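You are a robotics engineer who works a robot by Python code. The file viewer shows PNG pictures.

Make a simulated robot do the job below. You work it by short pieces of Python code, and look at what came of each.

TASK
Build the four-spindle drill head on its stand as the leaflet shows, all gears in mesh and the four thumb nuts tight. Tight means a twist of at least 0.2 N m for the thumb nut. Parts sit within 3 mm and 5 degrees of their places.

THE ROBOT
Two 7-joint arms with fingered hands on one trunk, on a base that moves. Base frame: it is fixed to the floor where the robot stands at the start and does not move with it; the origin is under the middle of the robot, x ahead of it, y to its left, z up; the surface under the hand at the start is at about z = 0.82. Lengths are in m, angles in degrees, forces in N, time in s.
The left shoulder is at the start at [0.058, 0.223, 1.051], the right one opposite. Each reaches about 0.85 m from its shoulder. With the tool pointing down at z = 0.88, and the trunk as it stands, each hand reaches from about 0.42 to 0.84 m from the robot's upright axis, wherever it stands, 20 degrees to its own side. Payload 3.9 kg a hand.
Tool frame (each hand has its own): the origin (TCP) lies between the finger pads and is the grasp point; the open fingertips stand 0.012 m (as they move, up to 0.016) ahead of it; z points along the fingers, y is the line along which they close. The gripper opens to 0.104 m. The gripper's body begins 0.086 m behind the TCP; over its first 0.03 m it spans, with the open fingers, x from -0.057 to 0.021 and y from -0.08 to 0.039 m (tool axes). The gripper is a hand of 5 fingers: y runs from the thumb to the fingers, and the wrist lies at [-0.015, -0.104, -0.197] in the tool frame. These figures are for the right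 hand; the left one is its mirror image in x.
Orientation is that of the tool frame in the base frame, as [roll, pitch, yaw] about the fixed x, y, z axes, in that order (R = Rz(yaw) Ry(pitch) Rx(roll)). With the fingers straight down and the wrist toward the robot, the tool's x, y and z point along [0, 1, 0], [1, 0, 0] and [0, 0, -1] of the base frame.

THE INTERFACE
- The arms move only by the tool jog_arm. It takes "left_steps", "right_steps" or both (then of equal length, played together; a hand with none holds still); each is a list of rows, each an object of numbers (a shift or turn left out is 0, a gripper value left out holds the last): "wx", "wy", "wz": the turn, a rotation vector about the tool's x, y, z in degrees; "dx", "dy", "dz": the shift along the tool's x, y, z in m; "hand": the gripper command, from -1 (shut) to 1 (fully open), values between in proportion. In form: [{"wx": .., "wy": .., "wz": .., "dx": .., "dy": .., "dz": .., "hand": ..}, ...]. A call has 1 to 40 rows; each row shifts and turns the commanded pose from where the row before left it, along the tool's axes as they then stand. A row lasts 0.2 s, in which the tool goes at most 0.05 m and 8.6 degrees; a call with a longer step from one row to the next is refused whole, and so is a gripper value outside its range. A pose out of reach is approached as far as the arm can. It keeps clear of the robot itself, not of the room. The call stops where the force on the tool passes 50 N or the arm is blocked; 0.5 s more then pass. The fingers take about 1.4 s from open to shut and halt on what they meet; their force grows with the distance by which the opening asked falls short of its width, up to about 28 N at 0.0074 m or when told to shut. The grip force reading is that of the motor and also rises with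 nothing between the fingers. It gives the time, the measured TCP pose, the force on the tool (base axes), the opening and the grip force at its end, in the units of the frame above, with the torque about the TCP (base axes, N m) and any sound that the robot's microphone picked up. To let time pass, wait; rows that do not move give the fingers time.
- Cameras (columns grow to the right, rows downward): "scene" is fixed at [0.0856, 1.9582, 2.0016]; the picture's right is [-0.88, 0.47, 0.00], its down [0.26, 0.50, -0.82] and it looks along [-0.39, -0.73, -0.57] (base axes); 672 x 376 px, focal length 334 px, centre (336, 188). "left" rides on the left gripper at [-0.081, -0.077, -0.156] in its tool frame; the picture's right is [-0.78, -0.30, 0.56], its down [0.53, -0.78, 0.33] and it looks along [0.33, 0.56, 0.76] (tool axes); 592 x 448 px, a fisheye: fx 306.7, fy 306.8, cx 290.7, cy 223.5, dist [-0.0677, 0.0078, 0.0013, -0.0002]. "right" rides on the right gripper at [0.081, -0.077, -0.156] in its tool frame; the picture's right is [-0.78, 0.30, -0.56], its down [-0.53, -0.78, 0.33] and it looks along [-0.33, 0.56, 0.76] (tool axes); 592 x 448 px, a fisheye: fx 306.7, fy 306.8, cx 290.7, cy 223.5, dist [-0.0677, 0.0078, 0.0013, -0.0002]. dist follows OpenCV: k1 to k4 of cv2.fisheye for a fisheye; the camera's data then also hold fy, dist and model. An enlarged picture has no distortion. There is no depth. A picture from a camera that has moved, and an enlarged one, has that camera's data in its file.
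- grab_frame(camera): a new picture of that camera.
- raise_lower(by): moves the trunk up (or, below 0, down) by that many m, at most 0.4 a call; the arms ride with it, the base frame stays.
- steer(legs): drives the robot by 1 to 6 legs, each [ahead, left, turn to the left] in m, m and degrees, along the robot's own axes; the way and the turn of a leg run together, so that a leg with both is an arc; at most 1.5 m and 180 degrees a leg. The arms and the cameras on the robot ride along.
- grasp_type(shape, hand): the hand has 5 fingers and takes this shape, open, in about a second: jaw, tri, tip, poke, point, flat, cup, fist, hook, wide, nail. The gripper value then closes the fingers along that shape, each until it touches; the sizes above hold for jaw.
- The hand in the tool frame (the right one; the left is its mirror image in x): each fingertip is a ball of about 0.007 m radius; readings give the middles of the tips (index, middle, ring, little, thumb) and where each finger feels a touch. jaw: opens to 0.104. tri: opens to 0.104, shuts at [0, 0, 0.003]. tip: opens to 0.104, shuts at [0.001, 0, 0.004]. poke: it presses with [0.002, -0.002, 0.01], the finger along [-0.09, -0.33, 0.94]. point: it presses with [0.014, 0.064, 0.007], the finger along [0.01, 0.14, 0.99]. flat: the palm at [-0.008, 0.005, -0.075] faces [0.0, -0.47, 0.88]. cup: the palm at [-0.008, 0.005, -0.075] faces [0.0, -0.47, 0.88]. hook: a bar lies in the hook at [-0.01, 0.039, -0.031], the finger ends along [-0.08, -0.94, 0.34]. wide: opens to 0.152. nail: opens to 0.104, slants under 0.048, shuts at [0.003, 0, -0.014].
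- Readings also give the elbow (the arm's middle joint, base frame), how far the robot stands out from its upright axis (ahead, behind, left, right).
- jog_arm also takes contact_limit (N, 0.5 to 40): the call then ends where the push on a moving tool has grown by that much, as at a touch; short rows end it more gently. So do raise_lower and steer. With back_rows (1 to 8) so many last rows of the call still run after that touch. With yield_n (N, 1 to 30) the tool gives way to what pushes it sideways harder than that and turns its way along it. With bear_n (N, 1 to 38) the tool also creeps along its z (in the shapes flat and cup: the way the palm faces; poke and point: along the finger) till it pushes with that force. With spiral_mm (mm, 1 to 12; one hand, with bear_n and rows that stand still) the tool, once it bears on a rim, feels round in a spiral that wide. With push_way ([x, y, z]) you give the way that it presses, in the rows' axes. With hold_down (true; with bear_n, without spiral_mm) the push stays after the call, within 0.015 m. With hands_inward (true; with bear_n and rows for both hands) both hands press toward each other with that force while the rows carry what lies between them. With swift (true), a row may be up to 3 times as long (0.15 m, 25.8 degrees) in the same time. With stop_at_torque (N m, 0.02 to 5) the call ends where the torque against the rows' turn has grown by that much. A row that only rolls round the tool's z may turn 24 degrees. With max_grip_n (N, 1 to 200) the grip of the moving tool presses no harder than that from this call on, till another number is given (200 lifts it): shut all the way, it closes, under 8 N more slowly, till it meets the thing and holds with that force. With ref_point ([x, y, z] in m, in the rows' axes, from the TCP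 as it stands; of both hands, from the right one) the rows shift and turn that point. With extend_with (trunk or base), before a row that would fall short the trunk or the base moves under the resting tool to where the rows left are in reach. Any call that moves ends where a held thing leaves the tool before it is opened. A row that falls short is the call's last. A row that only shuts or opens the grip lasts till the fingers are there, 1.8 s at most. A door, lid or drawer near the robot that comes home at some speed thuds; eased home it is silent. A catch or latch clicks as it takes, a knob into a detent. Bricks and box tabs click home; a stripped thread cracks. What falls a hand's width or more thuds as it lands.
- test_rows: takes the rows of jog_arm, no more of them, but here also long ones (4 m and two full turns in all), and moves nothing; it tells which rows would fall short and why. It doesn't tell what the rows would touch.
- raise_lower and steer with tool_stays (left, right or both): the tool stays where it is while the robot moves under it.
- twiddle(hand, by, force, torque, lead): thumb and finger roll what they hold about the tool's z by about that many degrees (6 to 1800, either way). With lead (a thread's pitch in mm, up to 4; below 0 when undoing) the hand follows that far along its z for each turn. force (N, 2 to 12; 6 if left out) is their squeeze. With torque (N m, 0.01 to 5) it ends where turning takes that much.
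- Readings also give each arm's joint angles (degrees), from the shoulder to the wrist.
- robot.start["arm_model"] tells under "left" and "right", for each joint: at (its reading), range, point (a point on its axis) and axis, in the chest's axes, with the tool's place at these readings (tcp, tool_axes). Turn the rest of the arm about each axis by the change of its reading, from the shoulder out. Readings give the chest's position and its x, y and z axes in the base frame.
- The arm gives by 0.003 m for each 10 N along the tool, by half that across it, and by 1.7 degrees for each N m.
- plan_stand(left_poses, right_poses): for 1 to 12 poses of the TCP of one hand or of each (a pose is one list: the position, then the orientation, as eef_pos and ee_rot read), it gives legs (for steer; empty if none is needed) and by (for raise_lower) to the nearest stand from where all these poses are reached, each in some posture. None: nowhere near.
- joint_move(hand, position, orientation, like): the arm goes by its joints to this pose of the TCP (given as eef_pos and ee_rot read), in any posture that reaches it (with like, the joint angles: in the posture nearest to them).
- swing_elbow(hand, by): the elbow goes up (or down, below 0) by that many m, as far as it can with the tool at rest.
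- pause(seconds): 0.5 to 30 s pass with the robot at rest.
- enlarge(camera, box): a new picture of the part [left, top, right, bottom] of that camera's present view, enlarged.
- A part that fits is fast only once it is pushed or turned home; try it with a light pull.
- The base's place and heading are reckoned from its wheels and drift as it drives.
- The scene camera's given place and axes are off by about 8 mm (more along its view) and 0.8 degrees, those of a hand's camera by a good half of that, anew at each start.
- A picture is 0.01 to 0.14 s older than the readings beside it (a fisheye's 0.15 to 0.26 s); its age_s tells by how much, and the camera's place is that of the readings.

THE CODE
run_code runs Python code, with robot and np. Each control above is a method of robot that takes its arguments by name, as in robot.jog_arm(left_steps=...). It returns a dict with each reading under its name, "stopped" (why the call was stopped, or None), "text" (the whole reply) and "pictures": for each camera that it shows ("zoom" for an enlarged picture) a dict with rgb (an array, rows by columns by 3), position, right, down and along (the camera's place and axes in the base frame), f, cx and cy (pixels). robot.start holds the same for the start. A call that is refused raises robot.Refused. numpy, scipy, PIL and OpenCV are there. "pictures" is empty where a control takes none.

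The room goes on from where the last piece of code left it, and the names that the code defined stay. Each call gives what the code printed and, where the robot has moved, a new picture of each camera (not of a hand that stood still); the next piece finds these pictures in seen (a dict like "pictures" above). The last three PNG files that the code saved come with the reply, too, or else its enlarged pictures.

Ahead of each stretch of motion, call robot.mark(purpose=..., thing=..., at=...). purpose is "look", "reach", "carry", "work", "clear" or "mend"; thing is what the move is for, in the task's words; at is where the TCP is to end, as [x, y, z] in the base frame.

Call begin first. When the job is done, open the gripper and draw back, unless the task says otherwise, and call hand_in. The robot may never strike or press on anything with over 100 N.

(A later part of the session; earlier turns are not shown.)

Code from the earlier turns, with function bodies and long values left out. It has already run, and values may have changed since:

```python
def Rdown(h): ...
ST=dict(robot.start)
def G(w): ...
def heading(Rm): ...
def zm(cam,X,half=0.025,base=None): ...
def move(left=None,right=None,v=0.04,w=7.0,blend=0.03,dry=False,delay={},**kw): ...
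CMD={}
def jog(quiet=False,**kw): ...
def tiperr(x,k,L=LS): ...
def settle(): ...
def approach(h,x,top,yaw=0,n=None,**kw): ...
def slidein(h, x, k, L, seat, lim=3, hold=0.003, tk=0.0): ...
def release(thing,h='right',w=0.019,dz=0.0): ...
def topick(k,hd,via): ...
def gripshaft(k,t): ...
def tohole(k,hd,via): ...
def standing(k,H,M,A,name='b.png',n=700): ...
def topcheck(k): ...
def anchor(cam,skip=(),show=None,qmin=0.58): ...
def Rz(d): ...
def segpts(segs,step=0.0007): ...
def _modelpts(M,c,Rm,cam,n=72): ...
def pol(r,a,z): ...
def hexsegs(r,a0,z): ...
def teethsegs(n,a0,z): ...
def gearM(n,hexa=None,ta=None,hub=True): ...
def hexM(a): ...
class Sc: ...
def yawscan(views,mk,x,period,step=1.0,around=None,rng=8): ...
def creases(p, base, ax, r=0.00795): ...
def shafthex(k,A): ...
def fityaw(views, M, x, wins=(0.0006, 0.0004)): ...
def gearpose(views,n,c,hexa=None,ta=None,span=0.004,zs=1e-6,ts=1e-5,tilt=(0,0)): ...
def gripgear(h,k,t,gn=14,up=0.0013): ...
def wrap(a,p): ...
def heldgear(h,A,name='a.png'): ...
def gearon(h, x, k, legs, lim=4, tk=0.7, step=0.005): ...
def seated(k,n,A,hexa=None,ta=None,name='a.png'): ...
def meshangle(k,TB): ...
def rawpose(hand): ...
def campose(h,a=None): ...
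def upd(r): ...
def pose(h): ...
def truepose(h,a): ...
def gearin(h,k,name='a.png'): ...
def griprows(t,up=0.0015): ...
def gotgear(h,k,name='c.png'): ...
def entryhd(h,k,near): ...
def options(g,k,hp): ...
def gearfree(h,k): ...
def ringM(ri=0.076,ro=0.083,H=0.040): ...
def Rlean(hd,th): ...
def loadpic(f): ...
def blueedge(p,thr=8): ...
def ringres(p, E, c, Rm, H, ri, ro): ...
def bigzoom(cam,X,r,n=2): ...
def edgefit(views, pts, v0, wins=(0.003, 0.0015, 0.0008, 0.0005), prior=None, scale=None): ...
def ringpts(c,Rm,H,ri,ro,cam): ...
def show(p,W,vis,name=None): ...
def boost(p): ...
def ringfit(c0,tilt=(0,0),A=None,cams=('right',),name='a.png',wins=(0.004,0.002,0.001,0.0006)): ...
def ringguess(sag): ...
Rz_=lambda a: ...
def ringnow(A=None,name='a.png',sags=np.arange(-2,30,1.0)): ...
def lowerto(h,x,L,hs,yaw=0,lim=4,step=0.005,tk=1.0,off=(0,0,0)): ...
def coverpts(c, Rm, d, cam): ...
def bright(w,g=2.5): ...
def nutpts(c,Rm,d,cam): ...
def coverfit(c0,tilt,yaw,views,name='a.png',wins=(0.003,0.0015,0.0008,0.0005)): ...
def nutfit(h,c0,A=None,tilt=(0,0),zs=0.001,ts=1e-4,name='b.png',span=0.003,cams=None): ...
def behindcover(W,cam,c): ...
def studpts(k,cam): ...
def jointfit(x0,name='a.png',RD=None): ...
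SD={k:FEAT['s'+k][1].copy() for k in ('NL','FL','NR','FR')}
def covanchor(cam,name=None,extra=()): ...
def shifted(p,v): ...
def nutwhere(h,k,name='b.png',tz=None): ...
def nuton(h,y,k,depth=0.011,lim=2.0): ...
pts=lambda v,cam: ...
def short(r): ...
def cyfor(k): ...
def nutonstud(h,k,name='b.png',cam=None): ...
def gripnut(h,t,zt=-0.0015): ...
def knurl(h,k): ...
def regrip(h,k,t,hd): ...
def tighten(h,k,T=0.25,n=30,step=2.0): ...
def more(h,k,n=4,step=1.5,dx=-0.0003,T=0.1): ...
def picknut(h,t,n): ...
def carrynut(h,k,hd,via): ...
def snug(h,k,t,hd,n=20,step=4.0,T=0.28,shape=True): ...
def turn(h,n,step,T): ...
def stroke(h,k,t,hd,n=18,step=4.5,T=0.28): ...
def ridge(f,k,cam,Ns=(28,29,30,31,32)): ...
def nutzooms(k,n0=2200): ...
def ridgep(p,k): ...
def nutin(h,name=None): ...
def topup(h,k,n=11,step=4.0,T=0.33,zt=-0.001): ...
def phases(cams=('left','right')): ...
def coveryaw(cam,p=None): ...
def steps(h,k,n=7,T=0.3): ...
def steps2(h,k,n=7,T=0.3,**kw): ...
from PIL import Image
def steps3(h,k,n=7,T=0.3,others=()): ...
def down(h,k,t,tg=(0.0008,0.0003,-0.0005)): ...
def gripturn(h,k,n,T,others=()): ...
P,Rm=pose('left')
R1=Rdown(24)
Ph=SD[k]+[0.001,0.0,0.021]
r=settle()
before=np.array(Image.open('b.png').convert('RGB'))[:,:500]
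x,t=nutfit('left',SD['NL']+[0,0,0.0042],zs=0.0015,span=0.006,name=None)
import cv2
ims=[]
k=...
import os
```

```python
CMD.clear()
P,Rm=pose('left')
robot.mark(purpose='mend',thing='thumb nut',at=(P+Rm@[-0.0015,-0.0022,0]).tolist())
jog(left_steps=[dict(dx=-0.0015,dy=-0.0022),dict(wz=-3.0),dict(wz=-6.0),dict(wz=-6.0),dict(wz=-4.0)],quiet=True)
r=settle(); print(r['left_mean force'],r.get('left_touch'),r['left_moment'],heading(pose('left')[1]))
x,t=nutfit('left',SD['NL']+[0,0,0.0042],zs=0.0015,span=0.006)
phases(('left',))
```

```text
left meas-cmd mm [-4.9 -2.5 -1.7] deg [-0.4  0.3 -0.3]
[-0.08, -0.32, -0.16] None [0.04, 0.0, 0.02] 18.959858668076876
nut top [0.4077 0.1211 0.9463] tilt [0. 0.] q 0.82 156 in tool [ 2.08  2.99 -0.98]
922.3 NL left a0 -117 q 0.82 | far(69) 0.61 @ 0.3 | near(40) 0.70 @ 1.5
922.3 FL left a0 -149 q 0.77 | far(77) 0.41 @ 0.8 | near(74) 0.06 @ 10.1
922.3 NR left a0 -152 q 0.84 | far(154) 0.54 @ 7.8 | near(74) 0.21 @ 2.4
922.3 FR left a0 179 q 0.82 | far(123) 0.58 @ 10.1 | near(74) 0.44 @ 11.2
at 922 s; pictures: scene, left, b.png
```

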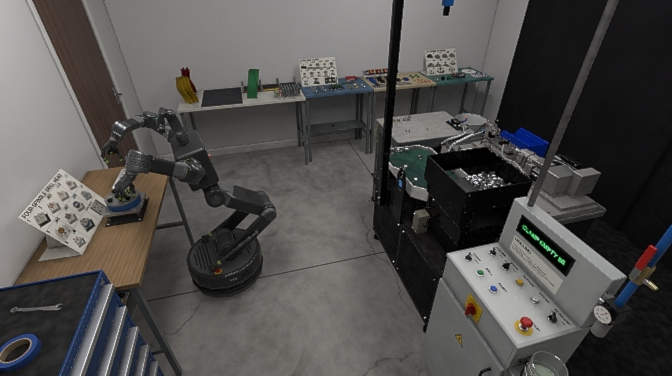

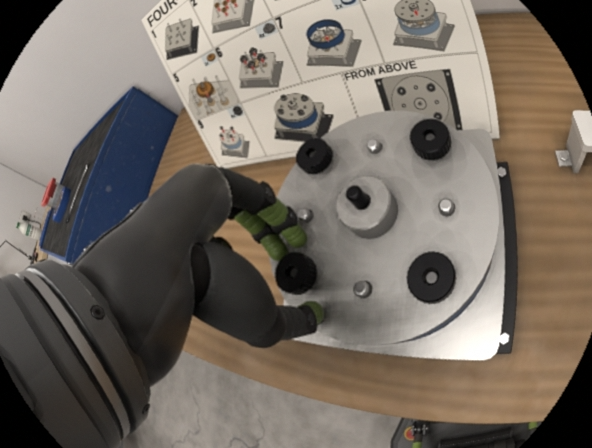

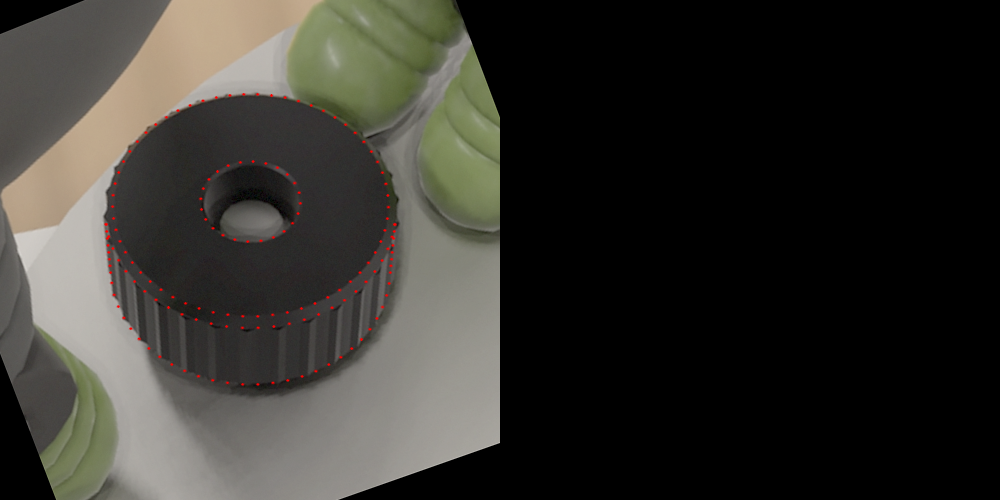

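```python
CMD.clear()
P,Rm=pose('left'); d=np.array([0.001,0.0025,-0.0003])
robot.mark(purpose='mend',thing='thumb nut',at=(P+Rm@d).tolist())
jog(left_steps=[dict(dx=float(d[0]),dy=float(d[1]),dz=float(d[2]))],quiet=True)
r=settle(); print(r['left_mean force'],r.get('left_touch'))
x,t=nutfit('left',SD['NL']+[0,0,0.0042],zs=0.0015,span=0.006)
if abs(t[0]-0.001)<0.0012 and abs(t[1]-0.0003)<0.0013 and -0.002<t[2]<0.001:
    gripturn('left','NL',4,0.235,others=())
```

```text
left meas-cmd mm [-0.3  0.8  0.1] deg [-0.1 -0.1  0.1]
[0.03, 0.43, 0.07] None
nut top [0.4081 0.1216 0.9464] tilt [0. 0.] q 0.85 156 in tool [ 0.58  1.02 -0.71]
    left meas-cmd mm [-0.9 -1.6  0.4] deg [ 0.1  0.1 -0.1]
[-1.2, -0.2, -0.4] [[-0.0072, 0.0121, 0.0034], [0.008, 0.0112, 0.0023], None, None, [0.0002, -0.0128, 0.0026]] [0.0, 0.02, -0.01] 0.0168 27.9
    left meas-cmd mm [-0.7 -1.   0.6] deg [-0.1 -0.1 -0.8]
8 0.04 0.1 0.0167 27.4 [-1.77, 1.34, -0.22] [[-0.0064, 0.0119, 0.0029], [0.008, 0.0113, 0.0034], None, None, [-0.0002, -0.013, 0.0026]] a0 -125 q 0.75 | far(54) 0.64 @ 0.5 | near(41) 0.68 @ 1.3
16 0.25 0.28 0.0162 28.0 [-1.33, 1.84, -0.43] [[-0.0069, 0.0132, 0.004], [0.0059, 0.0105, 0.0033], None, None, [-0.0024, -0.0132, 0.0033]] a0 -133 q 0.76 | far(51) 0.57 @ 11.3 | near(49) 0.47 @ 10.9
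2.902045216261737
929.6 NL left a0 -133 q 0.78 | far(102) 0.60 @ 11.3 | near(61) 0.52 @ 0.3
929.6 FL left a0 -159 q 0.83 | far(57) 0.46 @ 2.0 | near(74) 0.16 @ 9.8
929.6 NR left a0 177 q 0.89 | far(154) 0.52 @ 7.7 | near(74) 0.14 @ 6.8
929.6 FR left a0 171 q 0.82 | far(138) 0.54 @ 9.8 | near(74) 0.23 @ 10.5
at 930 s; pictures: scene, left, b.png
```

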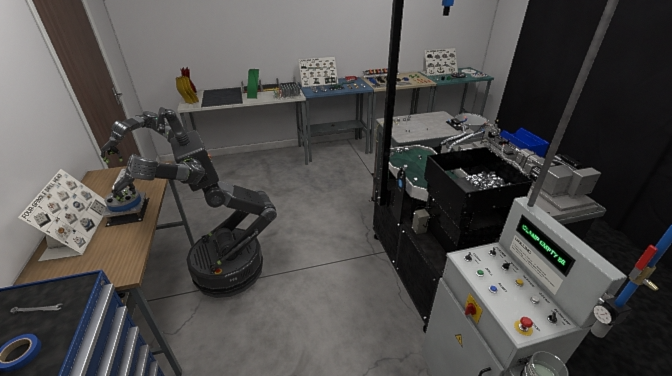

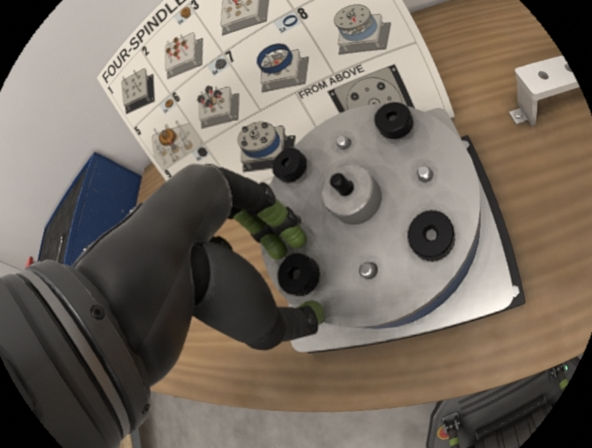

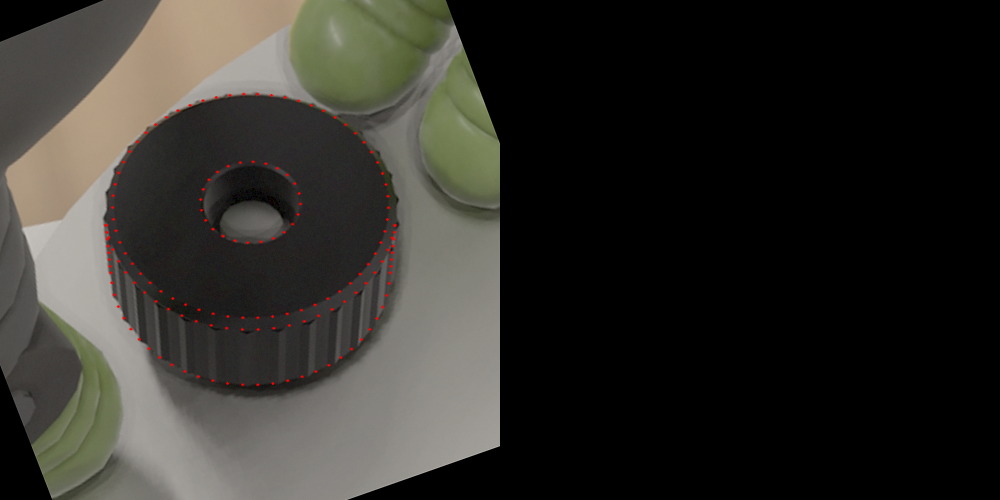

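```python
CMD.clear()
P,Rm=pose('left'); Pe=np.array([0.385,0.27,1.005])
robot.mark(purpose='clear',thing='thumb nut',at=Pe.tolist())
r=move(left=[(P+[0,0,0.022],Rm,G(0.037)),(P+[-0.002,0.008,0.048],Rm,G(0.04)),(Pe,Rdown(-35),1.0)],v=0.03,w=6,blend=0.015,quiet=True)
r=settle(); print(r['left_mean force'],r['left_opening'],r['right_opening'] if 'right_opening' in r else ST['right_opening'],pose('left')[0],pose('right')[0])
phases(('left','right'))
out=[]
for c in ('left','scene'):
    p=zm(c,np.array([0.4403,0.0671,0.92]),0.12); out.append(cv2.resize(p['rgb'],(800,int(800*p['rgb'].shape[0]/p['rgb'].shape[1]))))
H=max(o.shape[0] for o in out)
Image.fromarray(np.hstack([np.pad(o,((0,H-o.shape[0]),(0,0),(0,0))) for o in out])).save('e.png')
```

```text
left meas-cmd mm [-0.2 -2.2 -0.8] deg [-0.2 -0.2  0.2]
[0.2, 0.11, -0.24] 0.1037 0.0597 [0.3849 0.2678 1.0041] [ 0.4612 -0.265   0.9946]
933.2 NL left a0 136 q 0.83 | far(154) 0.61 @ 11.3 | near(74) 0.27 @ 5.8
933.2 FL left a0 146 q 0.86 | far(122) 0.45 @ 1.6 | near(74) 0.06 @ 4.5
933.2 NR left a0 118 q 0.81 | far(154) 0.49 @ 7.9 | near(74) 0.25 @ 11.5
933.2 FR left a0 130 q 0.78 | far(154) 0.13 @ 11.4 | near(74) 0.16 @ 11.2
at 933 s; pictures: scene, left, e.png
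```

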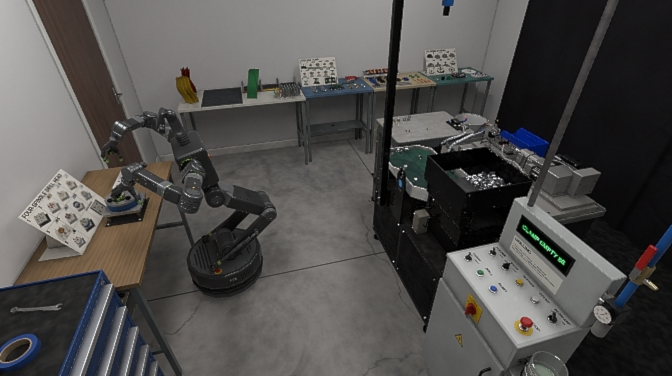

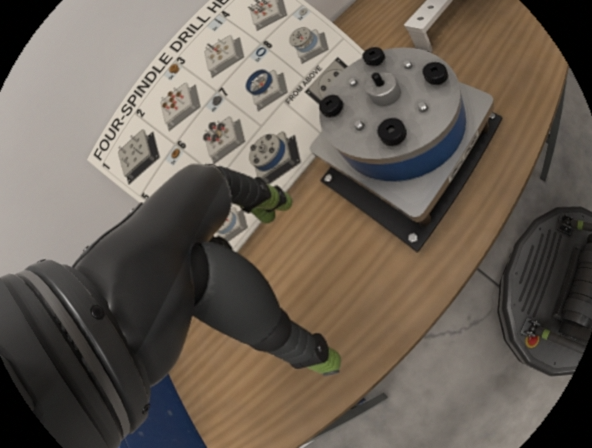

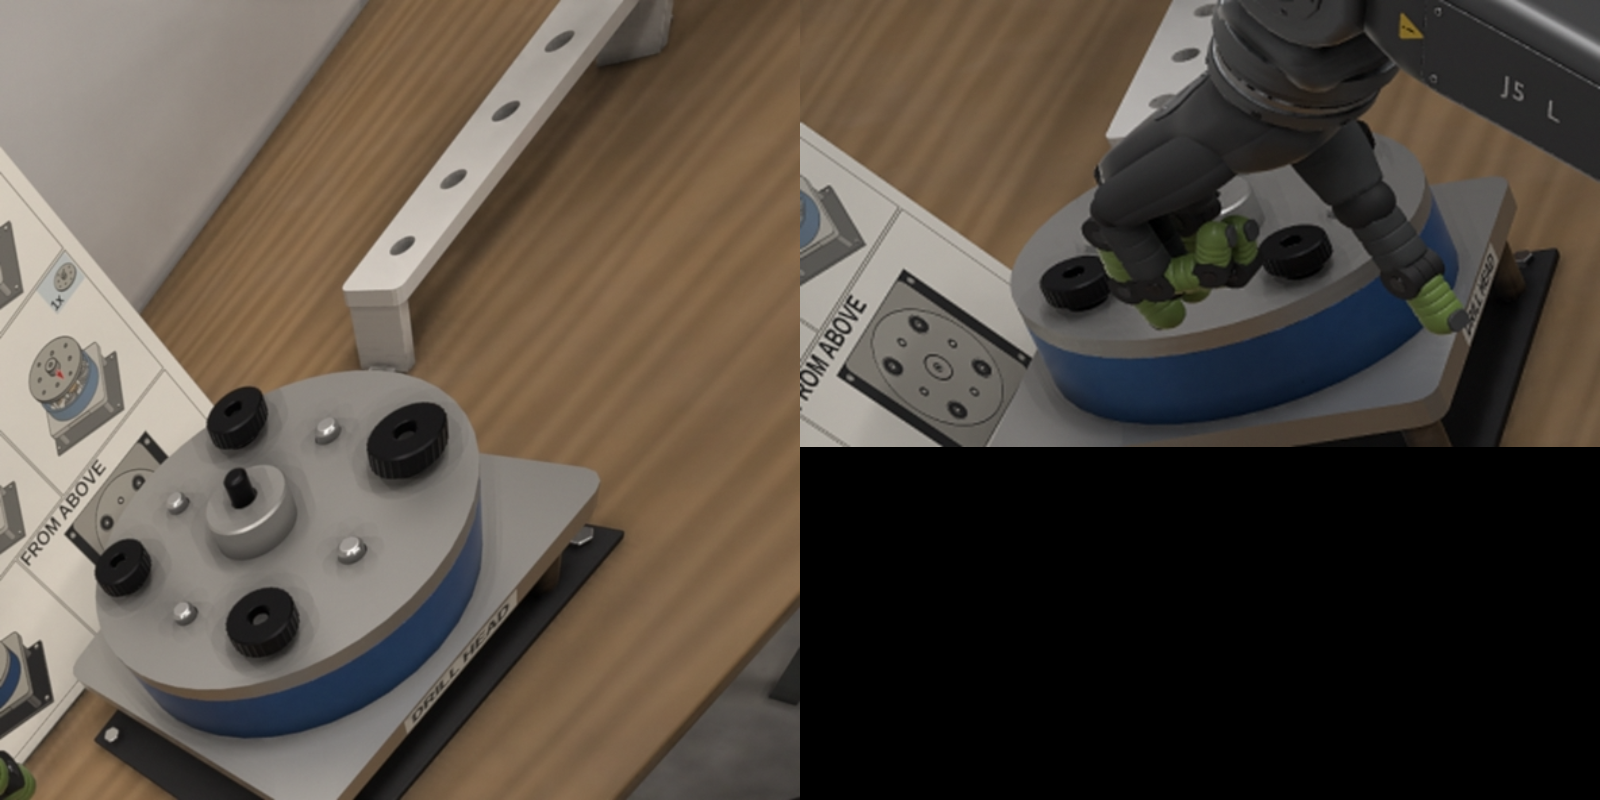

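Request:
hand_in()

```text
Handed in.
```

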